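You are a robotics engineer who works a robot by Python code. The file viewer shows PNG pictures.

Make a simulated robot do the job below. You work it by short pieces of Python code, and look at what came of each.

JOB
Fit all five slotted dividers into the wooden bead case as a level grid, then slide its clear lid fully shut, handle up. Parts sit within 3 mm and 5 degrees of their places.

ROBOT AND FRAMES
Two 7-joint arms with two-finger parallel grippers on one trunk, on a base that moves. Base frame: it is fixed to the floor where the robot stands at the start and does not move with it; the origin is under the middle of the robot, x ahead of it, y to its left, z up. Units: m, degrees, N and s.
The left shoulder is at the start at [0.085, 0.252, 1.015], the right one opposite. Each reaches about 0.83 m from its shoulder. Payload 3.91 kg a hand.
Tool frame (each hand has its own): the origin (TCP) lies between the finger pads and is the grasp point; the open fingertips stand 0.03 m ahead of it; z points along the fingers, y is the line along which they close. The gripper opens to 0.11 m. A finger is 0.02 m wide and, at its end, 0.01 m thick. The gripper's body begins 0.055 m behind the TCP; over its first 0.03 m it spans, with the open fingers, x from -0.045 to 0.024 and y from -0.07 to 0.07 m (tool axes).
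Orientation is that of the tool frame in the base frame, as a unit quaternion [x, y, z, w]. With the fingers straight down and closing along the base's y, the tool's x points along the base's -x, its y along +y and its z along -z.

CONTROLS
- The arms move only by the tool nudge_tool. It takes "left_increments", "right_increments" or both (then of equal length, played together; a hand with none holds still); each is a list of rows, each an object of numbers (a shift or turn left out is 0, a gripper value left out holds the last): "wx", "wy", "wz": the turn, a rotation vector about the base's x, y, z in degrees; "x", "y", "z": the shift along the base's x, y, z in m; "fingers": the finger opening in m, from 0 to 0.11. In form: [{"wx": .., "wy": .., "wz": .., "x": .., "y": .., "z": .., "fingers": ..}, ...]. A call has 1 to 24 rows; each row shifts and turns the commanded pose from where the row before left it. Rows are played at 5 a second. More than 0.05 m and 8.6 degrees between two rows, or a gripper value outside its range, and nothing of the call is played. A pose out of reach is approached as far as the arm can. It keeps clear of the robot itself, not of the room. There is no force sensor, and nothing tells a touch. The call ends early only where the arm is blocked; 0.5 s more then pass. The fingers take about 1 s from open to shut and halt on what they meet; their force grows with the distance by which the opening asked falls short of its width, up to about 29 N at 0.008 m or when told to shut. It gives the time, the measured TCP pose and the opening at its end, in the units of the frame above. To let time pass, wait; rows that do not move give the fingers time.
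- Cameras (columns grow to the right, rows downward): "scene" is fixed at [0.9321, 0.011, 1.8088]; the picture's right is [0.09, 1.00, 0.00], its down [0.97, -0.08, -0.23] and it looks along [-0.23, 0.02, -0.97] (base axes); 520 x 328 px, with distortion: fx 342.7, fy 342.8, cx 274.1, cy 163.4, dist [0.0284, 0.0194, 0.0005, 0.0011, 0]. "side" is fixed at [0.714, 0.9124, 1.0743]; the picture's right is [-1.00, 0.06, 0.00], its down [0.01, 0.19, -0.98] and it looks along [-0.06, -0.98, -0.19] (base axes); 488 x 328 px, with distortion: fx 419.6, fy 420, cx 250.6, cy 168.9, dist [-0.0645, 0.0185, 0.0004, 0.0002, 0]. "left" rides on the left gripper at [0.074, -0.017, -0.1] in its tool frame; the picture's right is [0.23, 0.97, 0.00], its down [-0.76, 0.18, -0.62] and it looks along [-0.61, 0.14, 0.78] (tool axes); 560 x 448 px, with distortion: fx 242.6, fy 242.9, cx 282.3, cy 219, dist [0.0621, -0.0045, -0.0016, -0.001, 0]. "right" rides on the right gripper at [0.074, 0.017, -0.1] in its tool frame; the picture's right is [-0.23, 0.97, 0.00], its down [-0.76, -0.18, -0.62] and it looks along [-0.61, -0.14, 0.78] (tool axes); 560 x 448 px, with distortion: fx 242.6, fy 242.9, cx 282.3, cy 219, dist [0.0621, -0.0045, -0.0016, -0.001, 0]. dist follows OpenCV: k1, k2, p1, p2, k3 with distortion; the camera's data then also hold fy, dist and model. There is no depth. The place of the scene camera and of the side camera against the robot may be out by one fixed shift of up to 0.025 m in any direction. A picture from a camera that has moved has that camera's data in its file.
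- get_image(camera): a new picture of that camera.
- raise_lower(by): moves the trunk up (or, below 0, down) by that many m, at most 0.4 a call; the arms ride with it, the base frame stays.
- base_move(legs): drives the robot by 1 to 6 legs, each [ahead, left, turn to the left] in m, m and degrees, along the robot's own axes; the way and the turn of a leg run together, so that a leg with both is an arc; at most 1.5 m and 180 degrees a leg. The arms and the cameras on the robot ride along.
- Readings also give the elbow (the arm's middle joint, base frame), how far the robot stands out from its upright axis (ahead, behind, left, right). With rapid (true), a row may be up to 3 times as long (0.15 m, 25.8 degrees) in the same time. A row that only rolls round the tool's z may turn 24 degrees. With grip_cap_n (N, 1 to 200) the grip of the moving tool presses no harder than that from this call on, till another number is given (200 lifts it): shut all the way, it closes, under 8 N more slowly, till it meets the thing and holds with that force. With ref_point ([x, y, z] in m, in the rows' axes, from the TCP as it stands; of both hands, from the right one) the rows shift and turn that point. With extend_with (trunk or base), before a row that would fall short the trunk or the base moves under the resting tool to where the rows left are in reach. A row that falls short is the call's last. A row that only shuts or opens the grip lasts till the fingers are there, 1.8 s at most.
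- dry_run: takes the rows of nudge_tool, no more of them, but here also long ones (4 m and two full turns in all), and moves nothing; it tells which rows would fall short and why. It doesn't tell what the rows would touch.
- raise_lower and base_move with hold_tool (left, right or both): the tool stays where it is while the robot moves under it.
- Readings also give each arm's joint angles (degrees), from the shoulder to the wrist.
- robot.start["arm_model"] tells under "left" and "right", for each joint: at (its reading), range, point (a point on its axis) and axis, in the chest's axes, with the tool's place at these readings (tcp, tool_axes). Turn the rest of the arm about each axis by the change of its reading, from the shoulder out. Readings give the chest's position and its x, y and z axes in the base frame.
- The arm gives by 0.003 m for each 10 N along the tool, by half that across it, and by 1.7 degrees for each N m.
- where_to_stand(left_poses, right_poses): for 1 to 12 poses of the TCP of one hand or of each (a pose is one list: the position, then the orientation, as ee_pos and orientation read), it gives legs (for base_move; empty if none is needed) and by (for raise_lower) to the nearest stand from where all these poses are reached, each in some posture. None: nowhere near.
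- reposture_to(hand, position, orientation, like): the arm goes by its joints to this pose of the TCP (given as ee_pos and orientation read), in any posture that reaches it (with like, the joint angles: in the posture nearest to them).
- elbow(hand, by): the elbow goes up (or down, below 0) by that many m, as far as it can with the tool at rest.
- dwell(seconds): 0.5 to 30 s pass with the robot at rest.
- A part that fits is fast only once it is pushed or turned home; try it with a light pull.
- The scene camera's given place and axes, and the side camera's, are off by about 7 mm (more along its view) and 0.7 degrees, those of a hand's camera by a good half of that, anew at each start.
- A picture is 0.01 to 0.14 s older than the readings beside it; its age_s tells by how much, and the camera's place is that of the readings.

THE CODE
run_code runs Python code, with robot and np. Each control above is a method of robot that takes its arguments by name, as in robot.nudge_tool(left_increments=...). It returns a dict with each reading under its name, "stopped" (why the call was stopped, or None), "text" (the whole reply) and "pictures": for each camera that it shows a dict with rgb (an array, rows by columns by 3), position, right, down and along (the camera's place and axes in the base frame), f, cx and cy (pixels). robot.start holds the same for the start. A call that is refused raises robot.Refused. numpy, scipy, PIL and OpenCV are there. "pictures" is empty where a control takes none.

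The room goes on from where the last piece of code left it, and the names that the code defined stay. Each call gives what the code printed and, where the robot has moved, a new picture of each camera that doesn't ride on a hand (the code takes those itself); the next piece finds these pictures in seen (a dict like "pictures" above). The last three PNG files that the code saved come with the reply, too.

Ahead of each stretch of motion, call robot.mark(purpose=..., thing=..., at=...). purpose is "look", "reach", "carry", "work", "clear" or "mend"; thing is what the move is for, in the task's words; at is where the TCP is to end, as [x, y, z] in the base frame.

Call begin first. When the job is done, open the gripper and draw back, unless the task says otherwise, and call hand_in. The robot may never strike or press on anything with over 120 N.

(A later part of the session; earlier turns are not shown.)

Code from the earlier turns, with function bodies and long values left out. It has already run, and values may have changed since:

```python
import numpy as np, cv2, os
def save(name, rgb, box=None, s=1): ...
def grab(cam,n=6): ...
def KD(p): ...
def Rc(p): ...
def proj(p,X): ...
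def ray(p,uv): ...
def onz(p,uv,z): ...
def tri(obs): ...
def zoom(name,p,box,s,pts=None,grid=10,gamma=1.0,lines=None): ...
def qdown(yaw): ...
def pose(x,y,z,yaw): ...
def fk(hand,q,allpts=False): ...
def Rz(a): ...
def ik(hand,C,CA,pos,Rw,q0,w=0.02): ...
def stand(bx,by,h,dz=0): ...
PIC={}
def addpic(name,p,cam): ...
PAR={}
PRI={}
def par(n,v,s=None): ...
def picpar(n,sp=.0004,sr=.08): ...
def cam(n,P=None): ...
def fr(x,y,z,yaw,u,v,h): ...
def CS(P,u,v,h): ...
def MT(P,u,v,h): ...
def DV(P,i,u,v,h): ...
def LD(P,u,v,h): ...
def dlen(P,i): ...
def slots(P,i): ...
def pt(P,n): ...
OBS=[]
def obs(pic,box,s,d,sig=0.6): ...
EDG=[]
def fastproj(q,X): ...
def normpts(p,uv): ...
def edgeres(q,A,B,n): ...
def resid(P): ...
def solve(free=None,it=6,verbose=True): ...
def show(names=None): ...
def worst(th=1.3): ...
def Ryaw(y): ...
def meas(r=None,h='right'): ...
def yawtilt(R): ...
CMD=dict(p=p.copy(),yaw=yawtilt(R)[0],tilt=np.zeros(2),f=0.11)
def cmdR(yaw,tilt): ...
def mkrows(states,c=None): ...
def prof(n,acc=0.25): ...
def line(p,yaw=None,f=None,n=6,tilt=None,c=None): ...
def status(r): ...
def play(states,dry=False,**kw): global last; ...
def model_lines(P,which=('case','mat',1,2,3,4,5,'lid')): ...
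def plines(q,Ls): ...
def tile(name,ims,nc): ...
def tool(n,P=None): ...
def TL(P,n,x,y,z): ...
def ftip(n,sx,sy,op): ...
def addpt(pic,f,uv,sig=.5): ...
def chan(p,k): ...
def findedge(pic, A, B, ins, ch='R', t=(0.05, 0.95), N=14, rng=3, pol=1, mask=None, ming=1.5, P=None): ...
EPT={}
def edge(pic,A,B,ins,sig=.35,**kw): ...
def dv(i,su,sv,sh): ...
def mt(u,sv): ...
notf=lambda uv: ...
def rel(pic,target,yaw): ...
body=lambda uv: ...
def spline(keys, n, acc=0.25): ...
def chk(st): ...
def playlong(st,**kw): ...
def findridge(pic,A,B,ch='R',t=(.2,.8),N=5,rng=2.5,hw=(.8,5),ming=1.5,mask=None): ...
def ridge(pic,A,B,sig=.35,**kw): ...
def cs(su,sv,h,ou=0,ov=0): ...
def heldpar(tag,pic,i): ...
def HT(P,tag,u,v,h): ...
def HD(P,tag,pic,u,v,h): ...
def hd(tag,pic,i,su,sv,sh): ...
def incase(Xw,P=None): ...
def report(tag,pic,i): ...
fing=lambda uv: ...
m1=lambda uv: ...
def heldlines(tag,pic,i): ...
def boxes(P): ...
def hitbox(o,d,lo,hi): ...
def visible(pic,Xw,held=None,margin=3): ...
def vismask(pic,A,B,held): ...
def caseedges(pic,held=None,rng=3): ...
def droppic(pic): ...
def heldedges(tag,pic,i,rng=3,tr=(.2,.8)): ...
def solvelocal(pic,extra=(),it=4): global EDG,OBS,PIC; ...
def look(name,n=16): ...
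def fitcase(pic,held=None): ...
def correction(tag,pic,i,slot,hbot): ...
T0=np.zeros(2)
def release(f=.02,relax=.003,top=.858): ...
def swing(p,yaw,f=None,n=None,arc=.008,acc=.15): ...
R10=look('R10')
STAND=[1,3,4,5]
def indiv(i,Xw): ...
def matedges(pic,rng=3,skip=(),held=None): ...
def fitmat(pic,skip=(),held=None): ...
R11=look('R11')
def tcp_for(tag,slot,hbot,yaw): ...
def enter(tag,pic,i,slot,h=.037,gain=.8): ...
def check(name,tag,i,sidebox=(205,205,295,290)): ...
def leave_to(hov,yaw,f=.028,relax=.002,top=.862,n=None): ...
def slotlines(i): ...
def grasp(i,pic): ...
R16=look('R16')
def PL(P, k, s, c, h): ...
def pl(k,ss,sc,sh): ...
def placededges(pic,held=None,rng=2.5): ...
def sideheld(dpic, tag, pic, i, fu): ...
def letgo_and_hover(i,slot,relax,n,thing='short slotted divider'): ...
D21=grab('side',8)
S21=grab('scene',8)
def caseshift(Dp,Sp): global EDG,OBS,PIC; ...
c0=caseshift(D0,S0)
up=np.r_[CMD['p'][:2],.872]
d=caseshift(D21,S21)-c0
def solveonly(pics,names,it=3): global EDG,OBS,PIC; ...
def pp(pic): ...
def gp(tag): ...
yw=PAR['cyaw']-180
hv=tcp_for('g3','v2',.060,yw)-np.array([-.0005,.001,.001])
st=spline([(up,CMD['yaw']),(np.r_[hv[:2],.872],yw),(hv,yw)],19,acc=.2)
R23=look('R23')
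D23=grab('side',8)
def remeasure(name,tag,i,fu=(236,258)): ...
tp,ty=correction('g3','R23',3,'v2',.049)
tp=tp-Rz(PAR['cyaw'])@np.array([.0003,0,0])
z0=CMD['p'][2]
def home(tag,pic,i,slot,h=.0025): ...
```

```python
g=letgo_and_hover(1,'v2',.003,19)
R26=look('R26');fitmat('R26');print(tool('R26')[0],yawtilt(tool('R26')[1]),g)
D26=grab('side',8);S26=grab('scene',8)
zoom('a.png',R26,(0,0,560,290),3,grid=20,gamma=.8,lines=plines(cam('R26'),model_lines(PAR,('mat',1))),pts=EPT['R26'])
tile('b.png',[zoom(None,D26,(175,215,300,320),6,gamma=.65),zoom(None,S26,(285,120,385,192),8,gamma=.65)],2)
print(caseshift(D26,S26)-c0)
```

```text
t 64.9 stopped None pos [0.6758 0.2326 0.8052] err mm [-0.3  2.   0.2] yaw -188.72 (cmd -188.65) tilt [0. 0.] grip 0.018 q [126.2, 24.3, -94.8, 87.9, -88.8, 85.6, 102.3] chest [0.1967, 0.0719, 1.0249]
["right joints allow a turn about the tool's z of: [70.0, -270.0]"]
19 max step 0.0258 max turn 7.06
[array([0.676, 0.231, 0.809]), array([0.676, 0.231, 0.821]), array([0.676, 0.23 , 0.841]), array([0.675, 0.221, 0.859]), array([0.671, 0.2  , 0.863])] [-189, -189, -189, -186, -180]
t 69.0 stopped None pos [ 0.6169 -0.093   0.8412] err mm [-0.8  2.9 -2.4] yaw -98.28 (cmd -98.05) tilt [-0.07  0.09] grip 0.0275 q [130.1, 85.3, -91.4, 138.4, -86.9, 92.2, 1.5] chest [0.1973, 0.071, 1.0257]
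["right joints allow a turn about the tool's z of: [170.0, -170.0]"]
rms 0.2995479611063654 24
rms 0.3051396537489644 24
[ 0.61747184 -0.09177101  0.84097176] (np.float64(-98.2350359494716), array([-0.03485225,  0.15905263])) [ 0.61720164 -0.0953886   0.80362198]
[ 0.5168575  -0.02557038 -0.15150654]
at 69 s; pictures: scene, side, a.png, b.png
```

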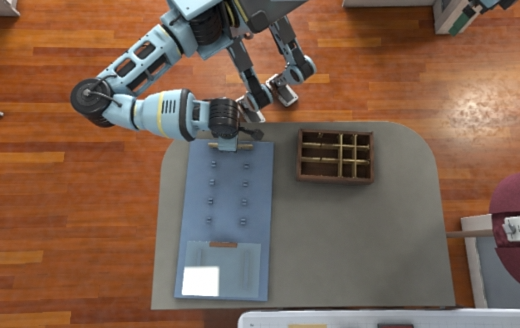

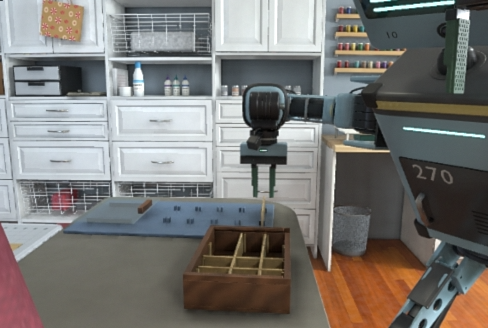

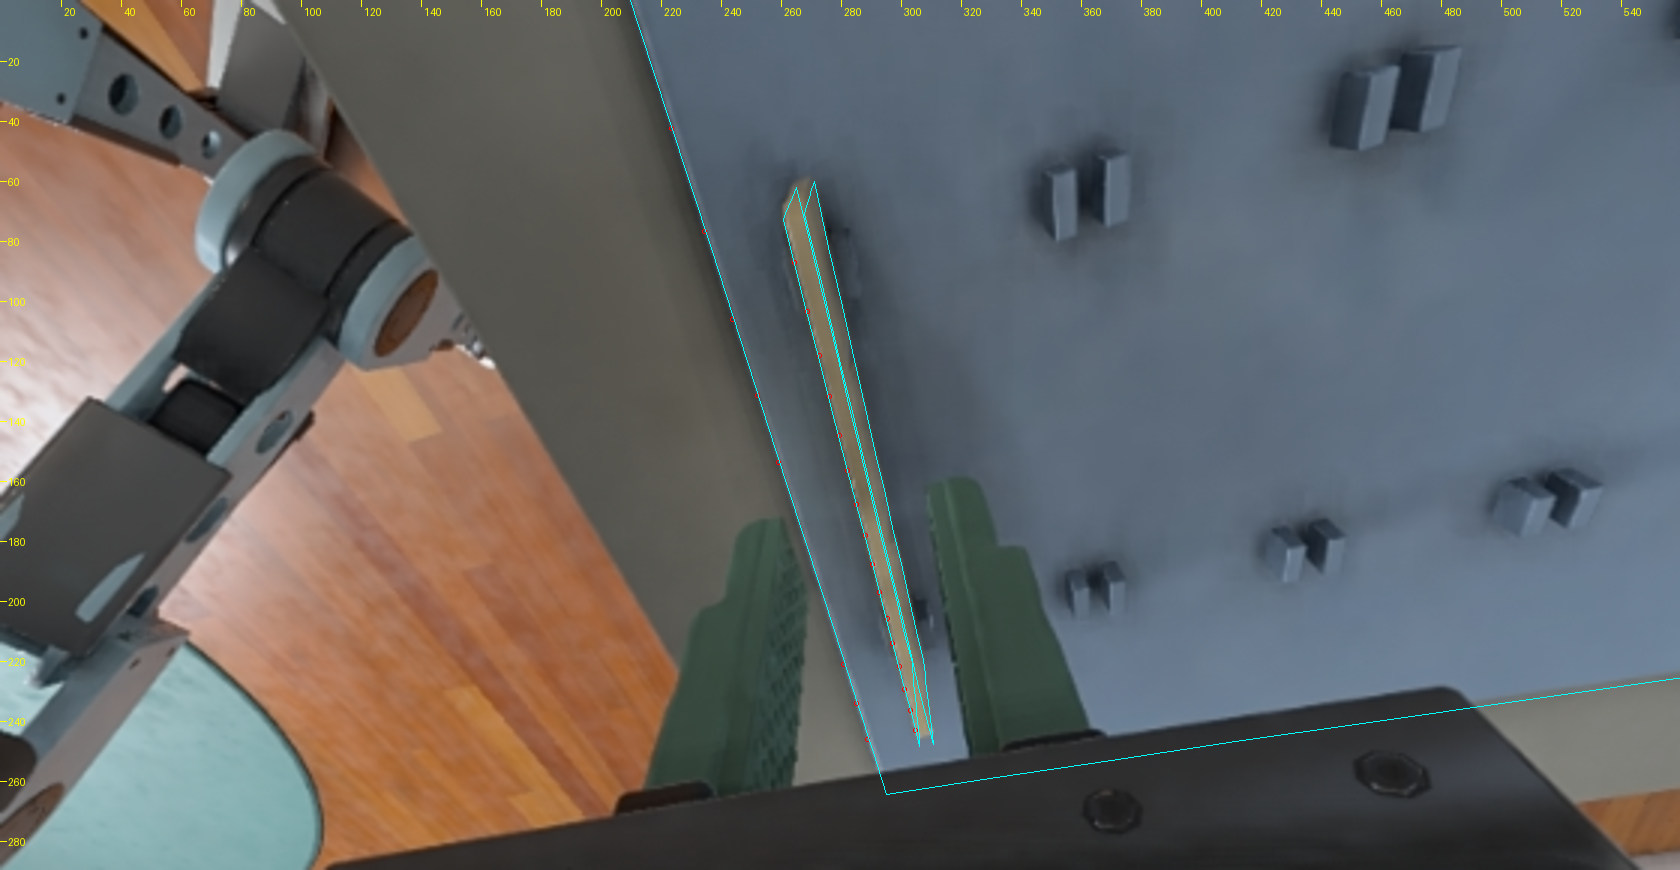

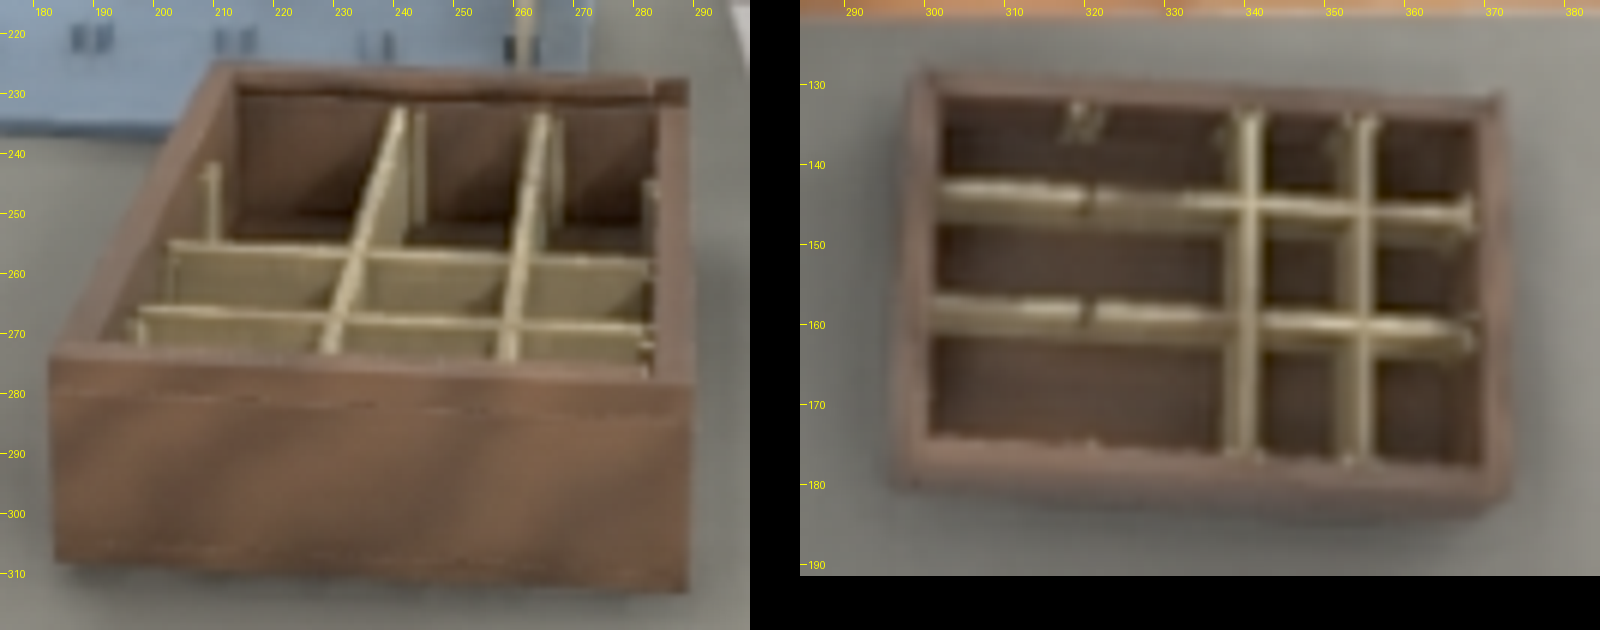

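```python
def updatecase(Dp,Sp):
    d=caseshift(Dp,Sp)-c0;print('case shift',d.round(2))
    PAR['cx']+=d[0]/1000;PAR['cy']+=d[1]/1000;PAR['cyaw']+=d[2]
updatecase(D26,S26)
addpt('R26','d1_tp',fastproj(cam('R26'),pt(PAR,'d1_tp'))[0]+[-.3,-1.5],.7);solvelocal('R26')
grasp(1,'R26')
R27=look('R27');fitmat('R27',skip=(1,))
heldpar('g1','R27',1);PRI['g1x']=(PRI['g1x'][0],.0012);PRI['g1z']=(PRI['g1z'][0],.001)
tile('a.png',[zoom(None,R27,(220,40,320,200),6,gamma=.8,lines=plines(cam('R27'),heldlines('g1','R27',1))),zoom(None,R16,(220,40,320,200),6,gamma=.8,lines=plines(cam('R16'),heldlines('g4','R16',4)))],2)
yw=PAR['cyaw']
hv=tcp_for('g1','v1',.060,yw)-np.array([-.001,.0015,.0005])
up=np.r_[CMD['p'][:2],.872]
st=spline([(up,CMD['yaw']),(np.r_[hv[:2],.872],yw),(hv,yw)],18,acc=.2);chk(st);print([s[0].round(3) for s in st[:5]],[round(s[1]) for s in st[:5]],[s[0].round(3) for s in st[-5:]],[round(s[1]) for s in st[-5:]])
play(st,dry=True)
```

```text
case shift [ 0.52 -0.03 -0.15]
rms 0.3008314628434307 26
t 70.8 stopped None pos [ 0.6182 -0.0969  0.8049] err mm [ 0.7  2.1 -1.8] yaw -97.87 (cmd -97.79) tilt [-0.08  0.09] grip 0.003 q [124.9, 85.7, -94.2, 138.2, -93.1, 87.3, 0.6] chest [0.1973, 0.071, 1.0257]
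["right joints allow a turn about the tool's z of: [170.0, -170.0]"]
rms 0.07310336198341771 4
rms 0.06919454652524301 4
held [-0.01   -0.0009  0.0115] [ 1.      0.0025 -0.0011]
18 max step 0.0229 max turn 7.41
[array([ 0.617, -0.099,  0.811]), array([ 0.617, -0.099,  0.825]), array([ 0.618, -0.099,  0.847]), array([ 0.619, -0.091,  0.867]), array([ 0.622, -0.072,  0.872])] [-98, -98, -98, -95, -89] [array([0.658, 0.131, 0.872]), array([0.662, 0.153, 0.872]), array([0.664, 0.165, 0.866]), array([0.665, 0.17 , 0.861]), array([0.665, 0.172, 0.859])] [-22, -15, -11, -9, -9]
every row is in reach
at 71 s; pictures: scene, side, a.png
```

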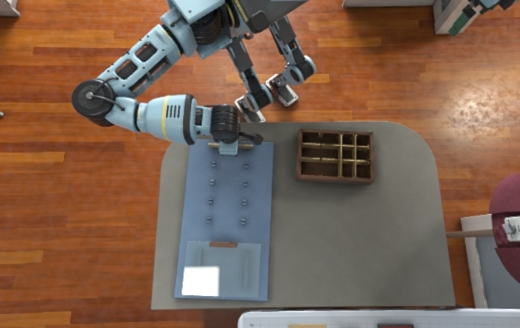

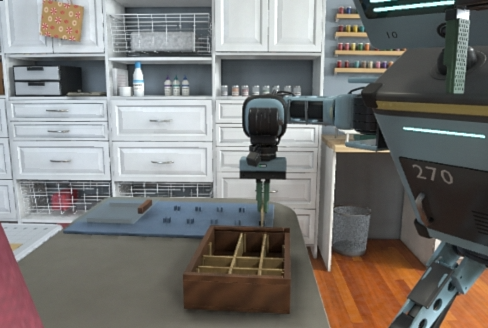

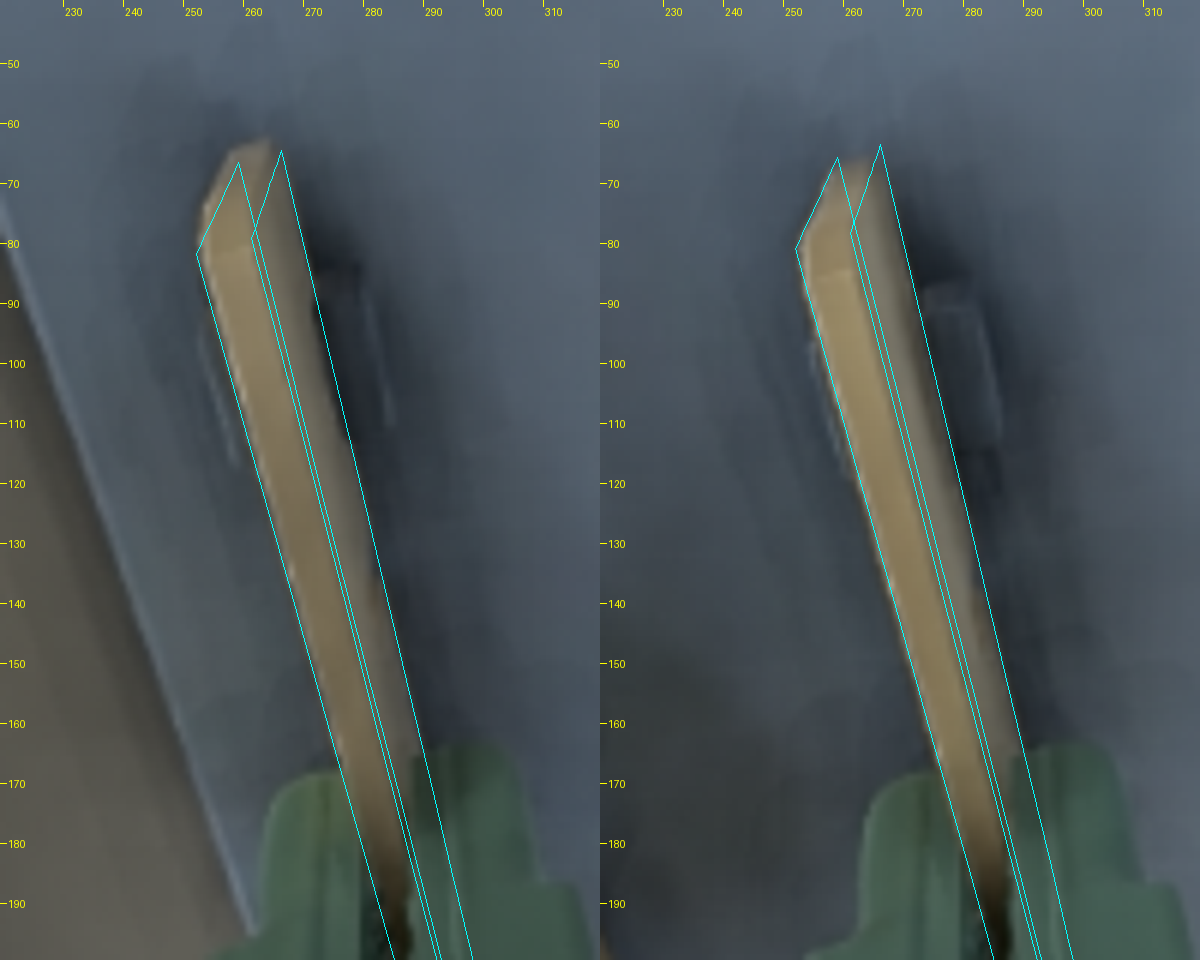

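```python
par('g1x',-.0083,.0005)
hv=tcp_for('g1','v1',.060,yw)-np.array([-.001,.002,0])
st=spline([(up,CMD['yaw']),(np.r_[hv[:2],.872],yw),(hv,yw)],18,acc=.2)
robot.mark(purpose='carry',thing='last short slotted divider',at=[round(hv[0],3),round(hv[1],3),0.805])
play(st);STAND.remove(1)
R28=look('R28');D28=grab('side',8);addpic('D28',D28,'side')
fitcase('R28',('g1',1));report('g1','R28',1)
placededges('R28',('g1',1));heldedges('g1','R28',1,tr=(.15,.6));sideheld('D28','g1','R28',1,(240,260))
solveonly(['R28','D28'],pp('R28')+gp('g1'));show(pp('R28')+gp('g1'));report('g1','R28',1)
zoom('a.png',R28,(0,0,560,290),3,grid=20,gamma=.65,lines=plines(cam('R28'),model_lines(PAR,('case',))+heldlines('g1','R28',1)),pts=EPT['R28'])
tile('c.png',[zoom(None,D28,(178,205,300,300),7,grid=10,gamma=.7),zoom(None,D28,(178,205,300,300),7,grid=10,gamma=.7,lines=plines(cam('D28'),heldlines('g1','R28',1)),pts=EPT['D28'])],2)
```

```text
t 74.8 stopped None pos [0.6657 0.1737 0.8589] err mm [-1.   2.7 -0.2] yaw -8.95 (cmd -8.82) tilt [ 0.11 -0.01] grip 0.003 q [128.0, 34.7, -88.3, 101.0, -86.9, 92.7, -74.7] chest [0.1973, 0.071, 1.0258]
["right joints allow a turn about the tool's z of: [250.0, -90.0]"]
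rms 0.26945757413021904 59
rms 0.27862626151136005 58
R28 tool [0.6665 0.1745 0.8586] -cmd [-0.19  3.5  -0.52] (np.float64(-8.903473346100956), array([ 0.25773138, -0.13879262]))
R28_p0=-0.13(0.48) R28_p1=0.27(0.39) R28_p2=0.15(0.22) R28_r0=0.02(0.11) R28_r1=0.05(0.11) R28_r2=-0.02(0.09)
1 bottom [-68.42 -42.4   59.45] top [-68.44 -42.59  98.85]
0 bottom [  0.66 -42.5   59.49] top [  0.63 -42.69  98.89]
-1 bottom [ 69.73 -42.61  59.53] top [ 69.71 -42.8   98.93]
rms 0.43756646192630994 180
R28_p0=-0.20(0.33) R28_p1=0.32(0.34) R28_p2=0.15(0.18) R28_r0=-0.00(0.10) R28_r1=0.02(0.08) R28_r2=0.00(0.07) g1x=-8.53(0.26) g1y=0.04(0.19) g1z=11.96(0.32) g1yaw=0.01(0.22) g1pdeg=-0.01(0.18) g1rdeg=0.05(0.21)
1 bottom [-68.18 -42.34  58.9 ] top [-68.22 -42.58  98.3 ]
0 bottom [  0.9  -42.42  58.98] top [  0.85 -42.66  98.38]
-1 bottom [ 69.97 -42.5   59.05] top [ 69.93 -42.74  98.45]
at 75 s; pictures: scene, side, a.png, c.png
```

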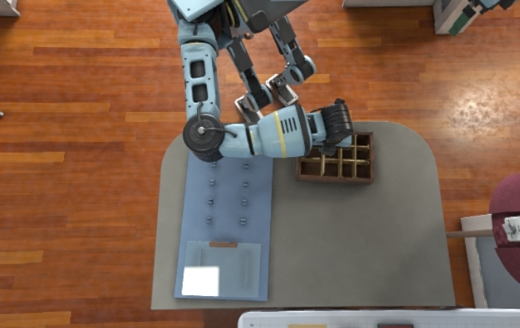

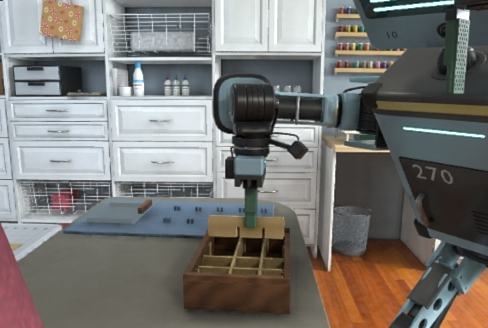

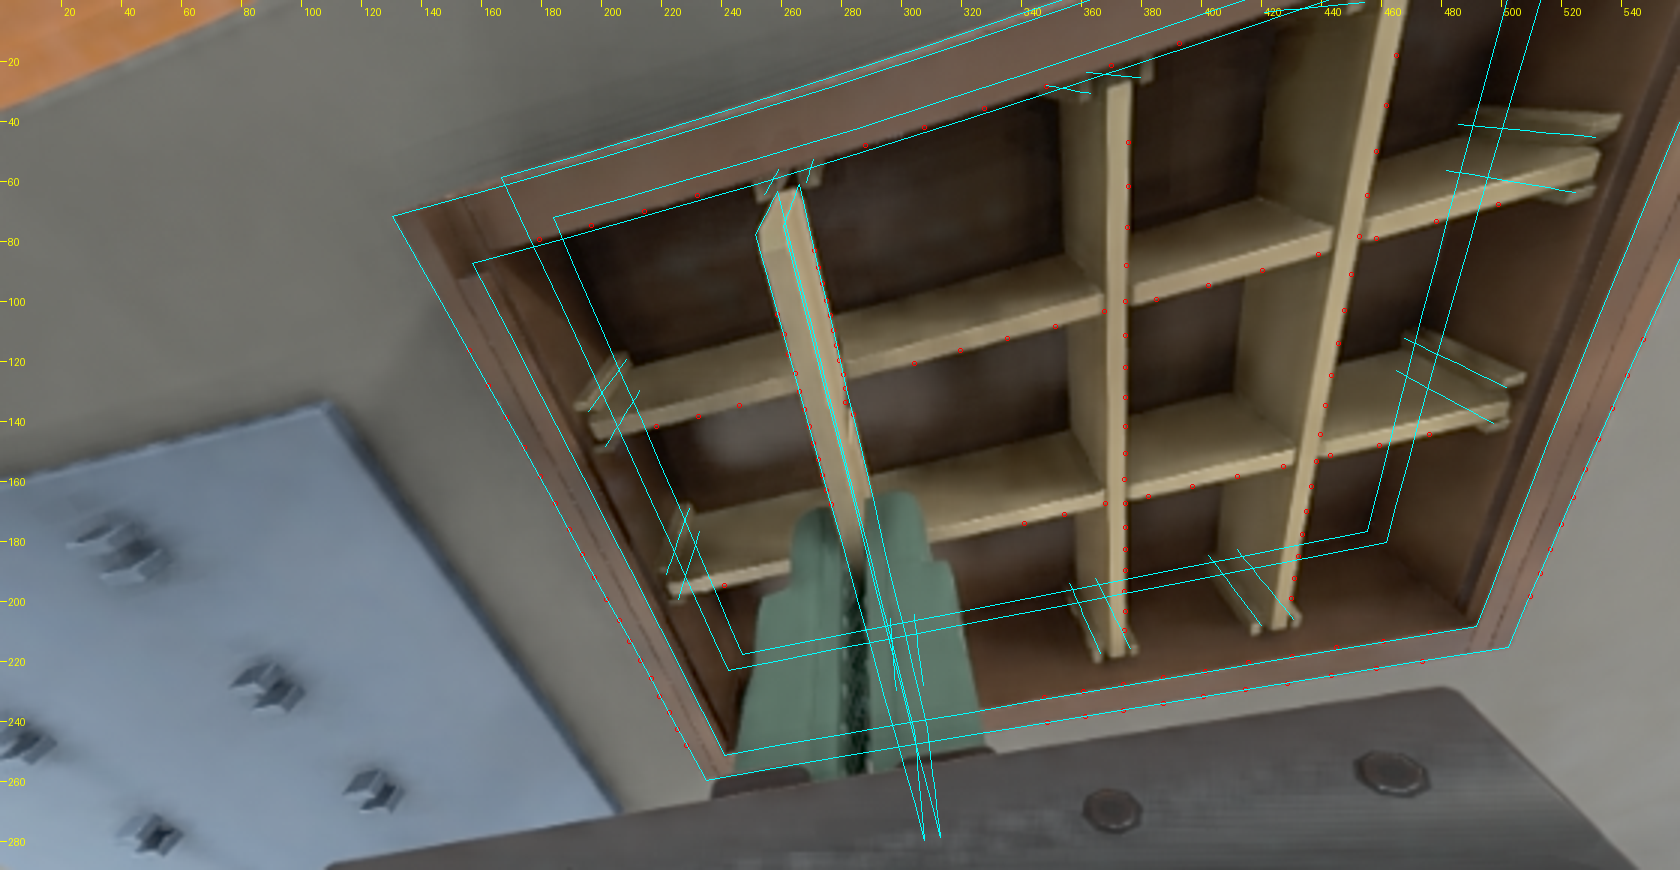

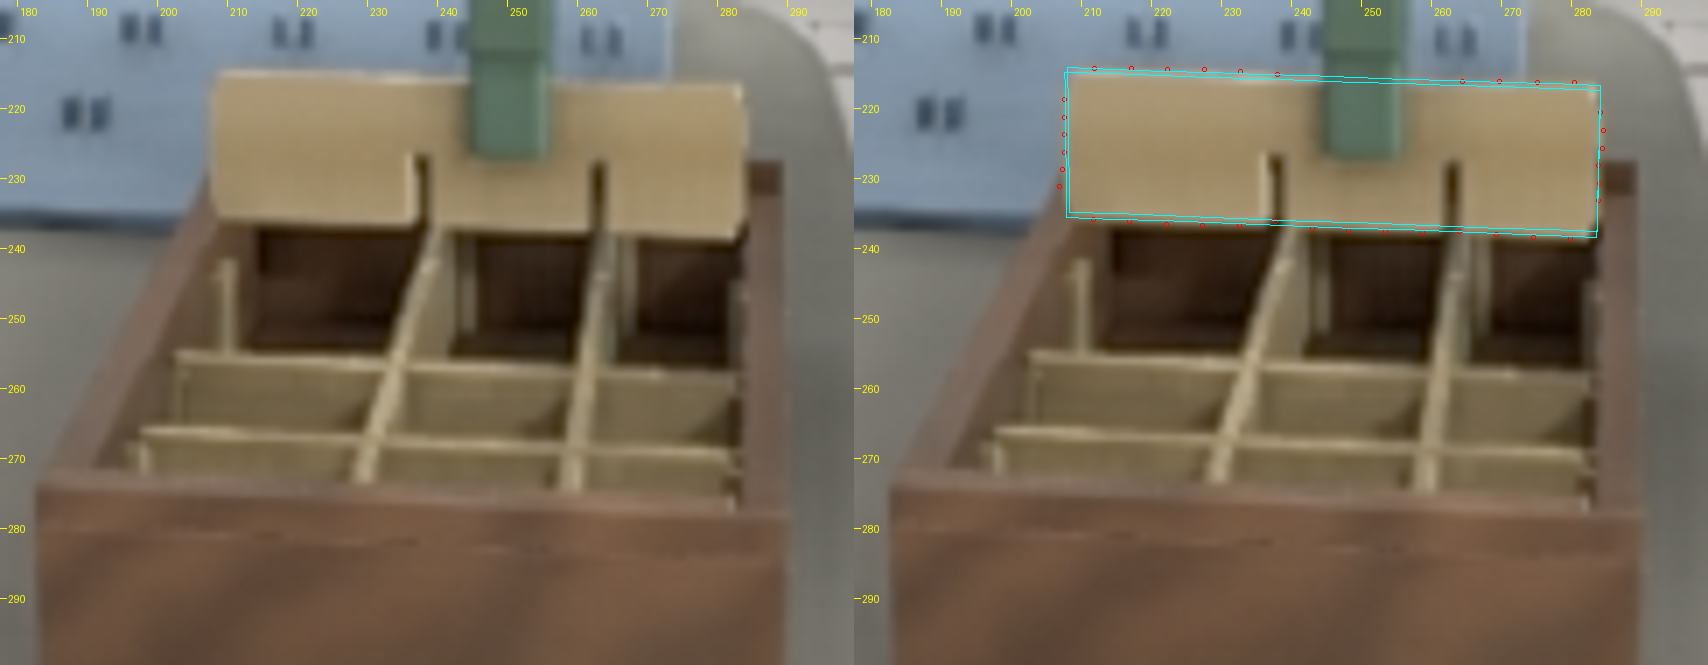

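```python
tp,ty=correction('g1','R28',1,'v1',.049)
tp=tp-Rz(PAR['cyaw'])@np.array([.0002,0,0])
z0=CMD['p'][2]
play([(np.r_[tp[:2],z0+(tp[2]-z0)*s],ty,T0,None) for s in(.1,.55,1)])
remeasure('R29','g1',1)
```

```text
correction (case frame, mm) [-0.9  -1.91 -9.98] yaw 0.07 end height diff -0.15
t 75.8 stopped None pos [0.6657 0.172  0.8488] err mm [ 0.3  2.7 -0.3] yaw -8.95 (cmd -8.75) tilt [ 0.23 -0.02] grip 0.003 q [127.1, 35.1, -88.7, 101.7, -87.9, 91.9, -74.4] chest [0.1973, 0.071, 1.0258]
["right joints allow a turn about the tool's z of: [250.0, -90.0]"]
rms 0.23221695781330912 44
rms 0.2508035771055411 43
R29 tool [0.666  0.1721 0.8488] -cmd [ 0.59  2.83 -0.34] (np.float64(-8.97483111087327), array([ 0.31738314, -0.16333311]))
R29_p0=0.23(0.48) R29_p1=0.40(0.40) R29_p2=0.63(0.22) R29_r0=0.10(0.12) R29_r1=0.05(0.11) R29_r2=-0.12(0.10)
rms 0.38761085776124243 105
1 bottom [-68.4  -44.65  49.17] top [-68.43 -44.91  88.56]
0 bottom [  0.67 -44.8   49.22] top [  0.64 -45.06  88.62]
-1 bottom [ 69.75 -44.95  49.27] top [ 69.72 -45.21  88.67]
at 76 s; pictures: scene, side, a.png, b.png
```

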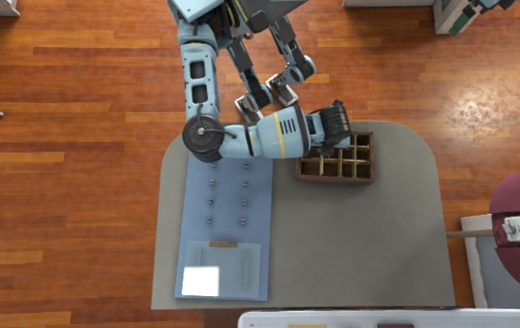

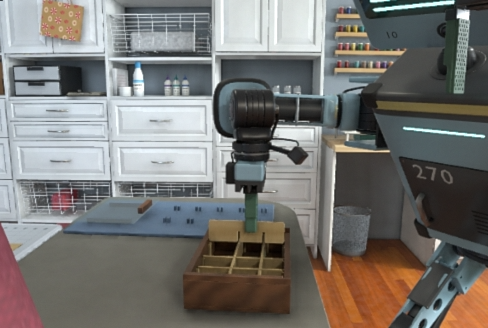

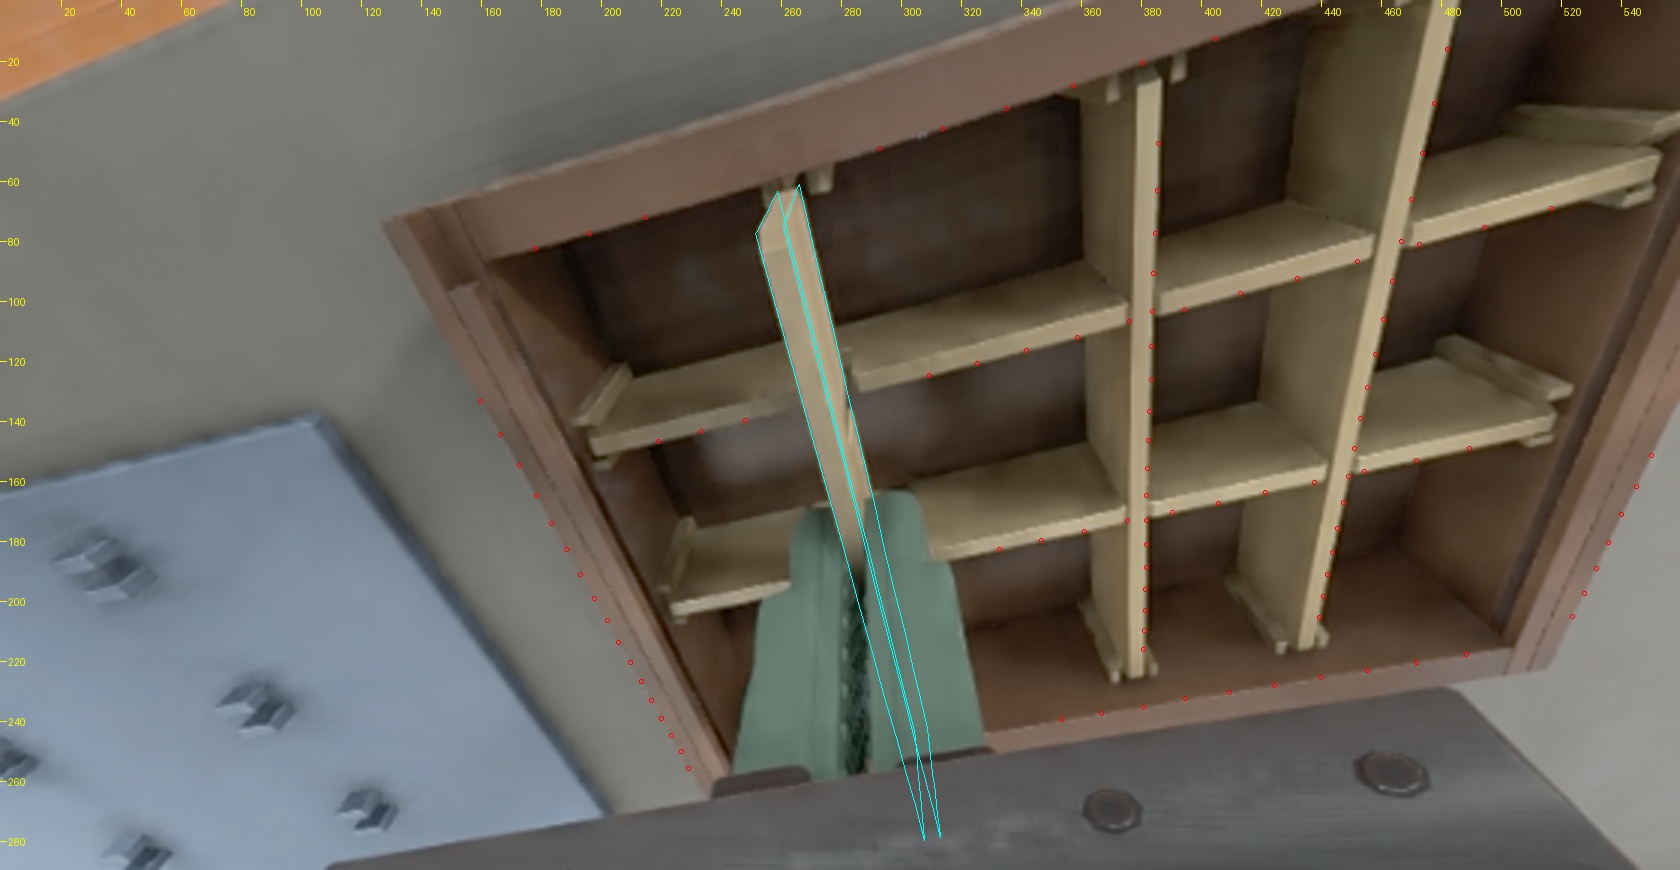

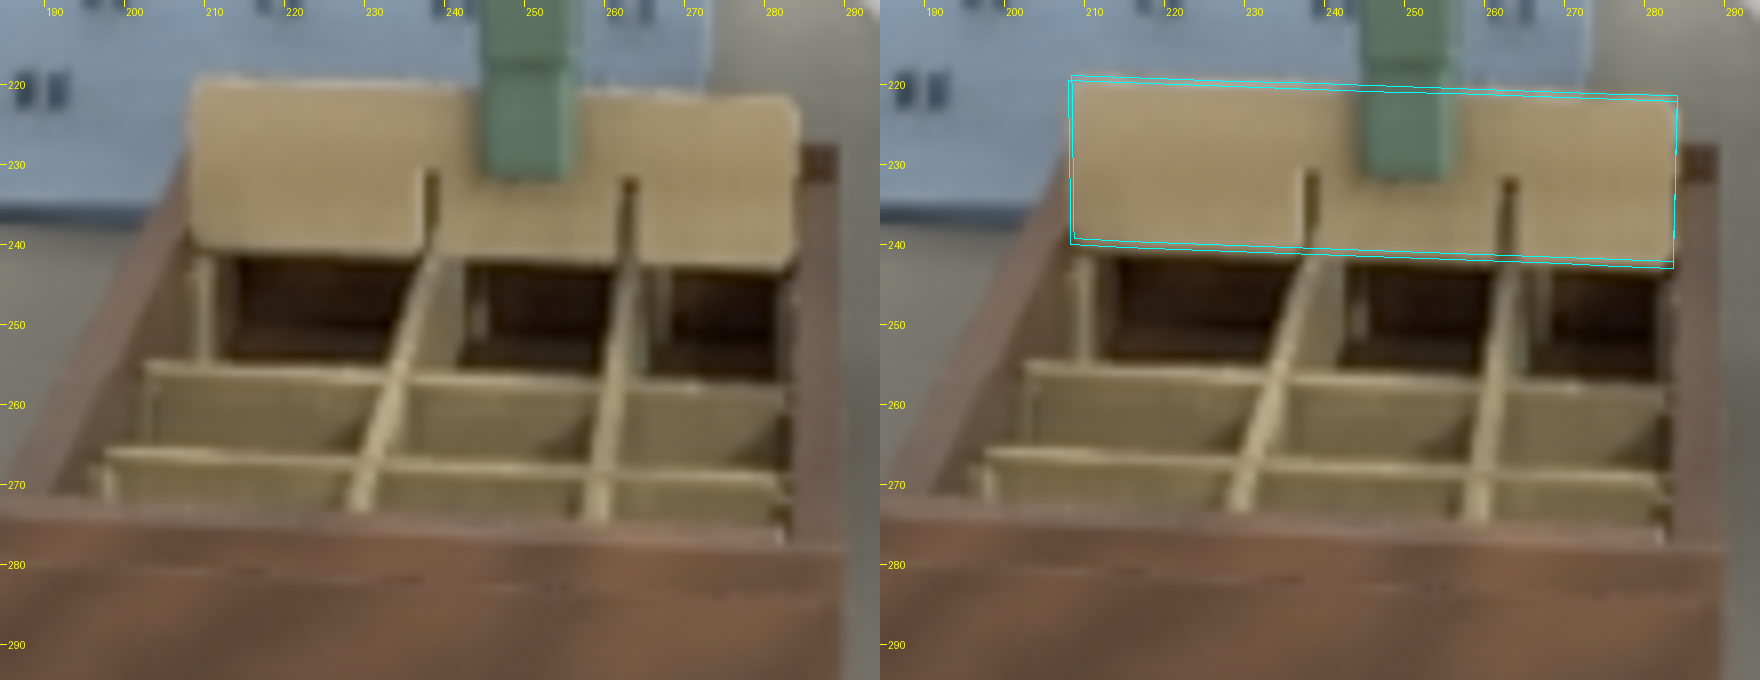

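```python
home('g1','R29',1,'v1',.002)
remeasure('R30','g1',1)
```

```text
correction (case frame, mm) [ -0.67   0.46 -47.22] yaw 0.12 end height diff -0.1
t 78.0 stopped None pos [0.6632 0.1721 0.8049] err mm [-1.6  2.3  3. ] yaw -8.95 (cmd -8.68) tilt [ 0.11 -0.12] grip 0.003 q [122.9, 34.9, -90.7, 101.6, -92.1, 88.3, -74.2] chest [0.1951, 0.0713, 1.0263]
["right joints allow a turn about the tool's z of: [240.0, -90.0]"]
rms 0.1569138236797121 21
rms 0.16185708493808332 21
R30 tool [0.6652 0.1735 0.8056] -cmd [0.45 3.68 3.65] (np.float64(-8.747151476123138), array([ 0.30040057, -0.15638315]))
R30_p0=0.93(0.54) R30_p1=-0.06(0.38) R30_p2=0.70(0.63) R30_r0=-0.03(0.13) R30_r1=-0.13(0.13) R30_r2=0.03(0.11)
rms 0.620616363156399 72
1 bottom [-69.19 -43.7    5.9 ] top [-69.21 -43.98  45.3 ]
0 bottom [ -0.11 -43.59   5.94] top [ -0.14 -43.87  45.34]
-1 bottom [ 68.96 -43.48   5.98] top [ 68.94 -43.77  45.38]
at 78 s; pictures: scene, side, a.png, b.png
```

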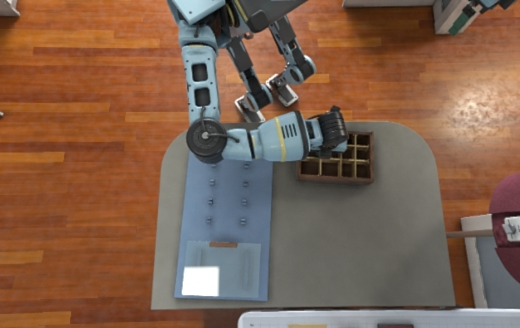

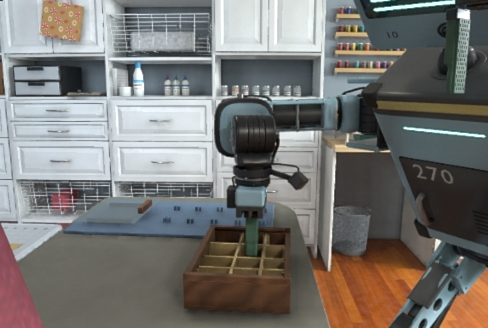

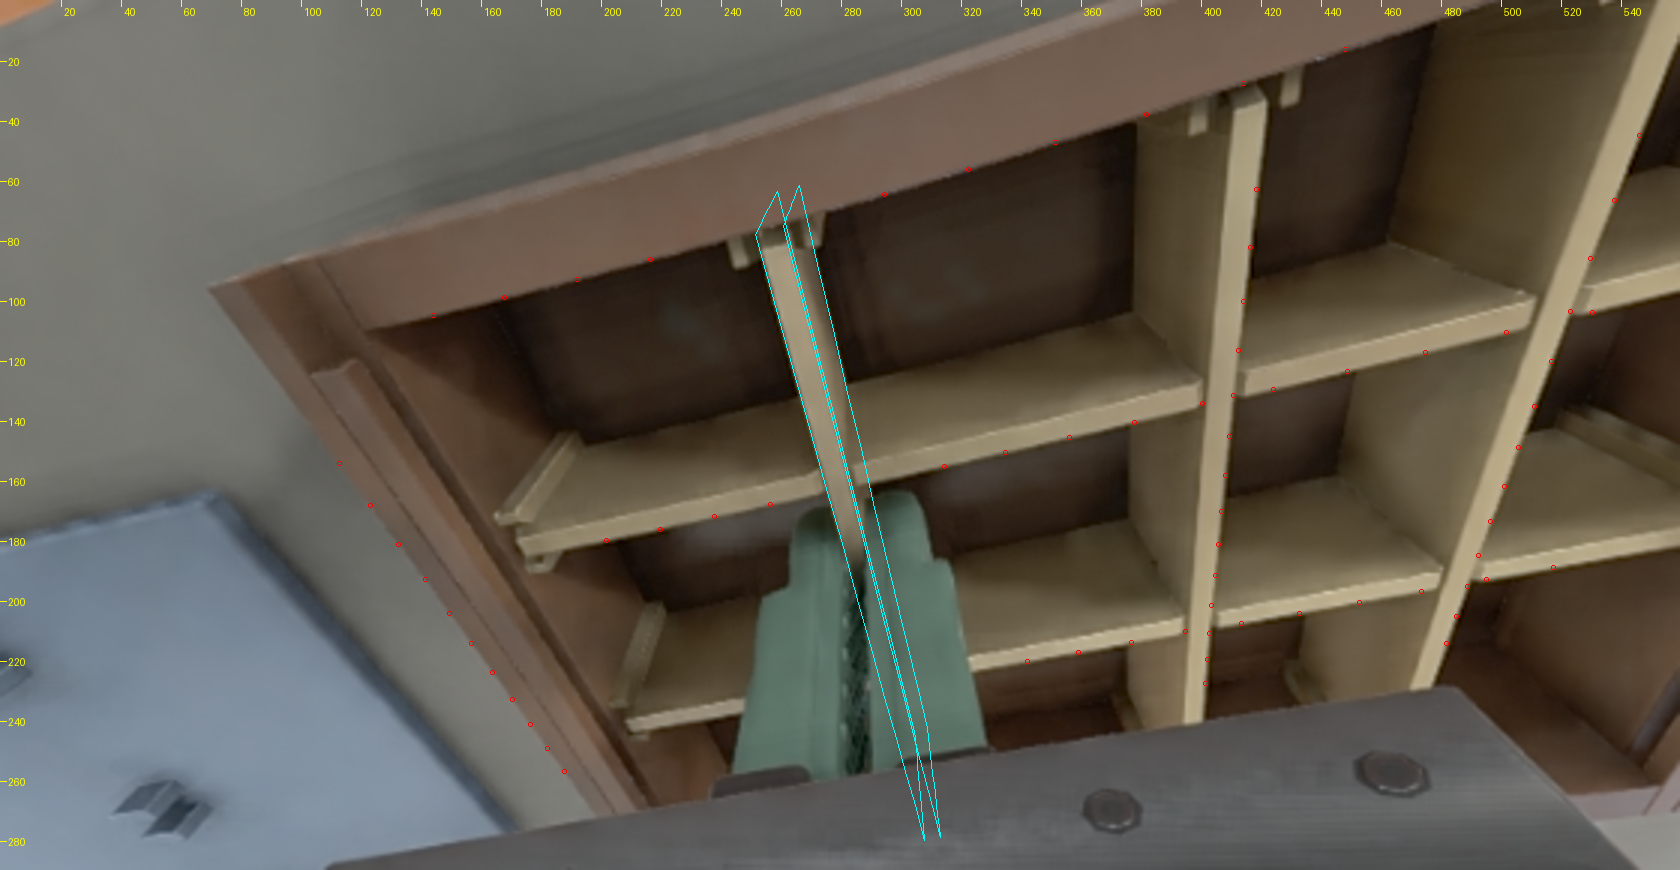

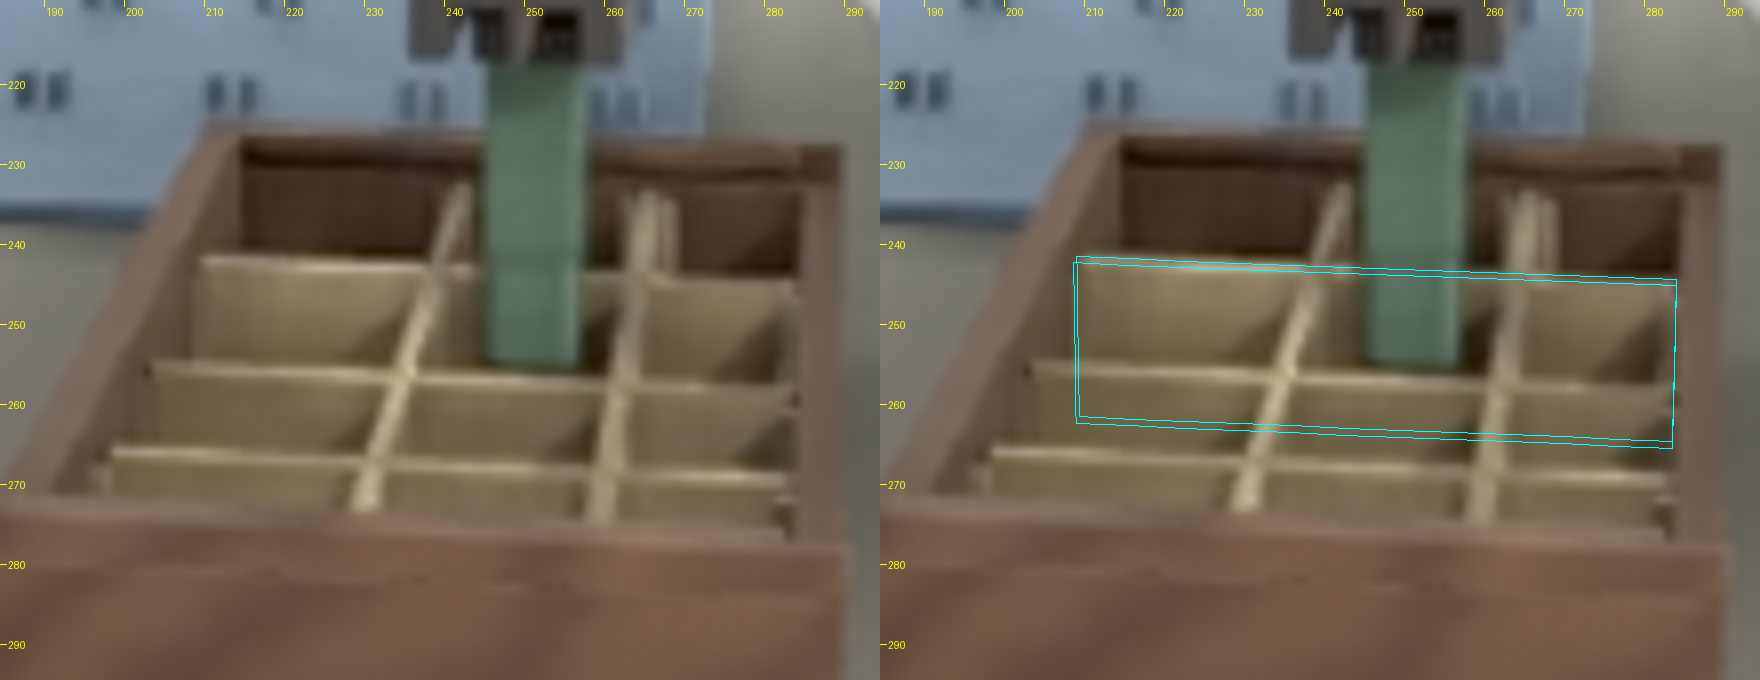

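```python
tile('a.png',[zoom(None,PIC['R20'],(320,0,420,110),8,gamma=.55),zoom(None,PIC['R30'],(55,70,175,180),8,gamma=.55)],2)
tile('b.png',[zoom(None,PIC['R24'],(420,130,520,230),8,gamma=.55),zoom(None,PIC['R24'],(160,180,260,280),8,gamma=.55)],2)
def stretch(p,box,lo=2,hi=98):
    q=dict(p);c=p['rgb'][box[1]:box[3],box[0]:box[2]];a=np.percentile(c,lo,axis=(0,1));b=np.percentile(c,hi,axis=(0,1));q['rgb']=np.clip((p['rgb']-a)/(b-a),0,1)*255;return q
b1=(360,150,560,250);b2=(370,0,470,100)
tile('c.png',[zoom(None,stretch(R10,(380,195,560,225)),b1,6),zoom(None,stretch(R11,b2),b2,6)],1)
```

```text
at 78 s; pictures: a.png, b.png, c.png
```

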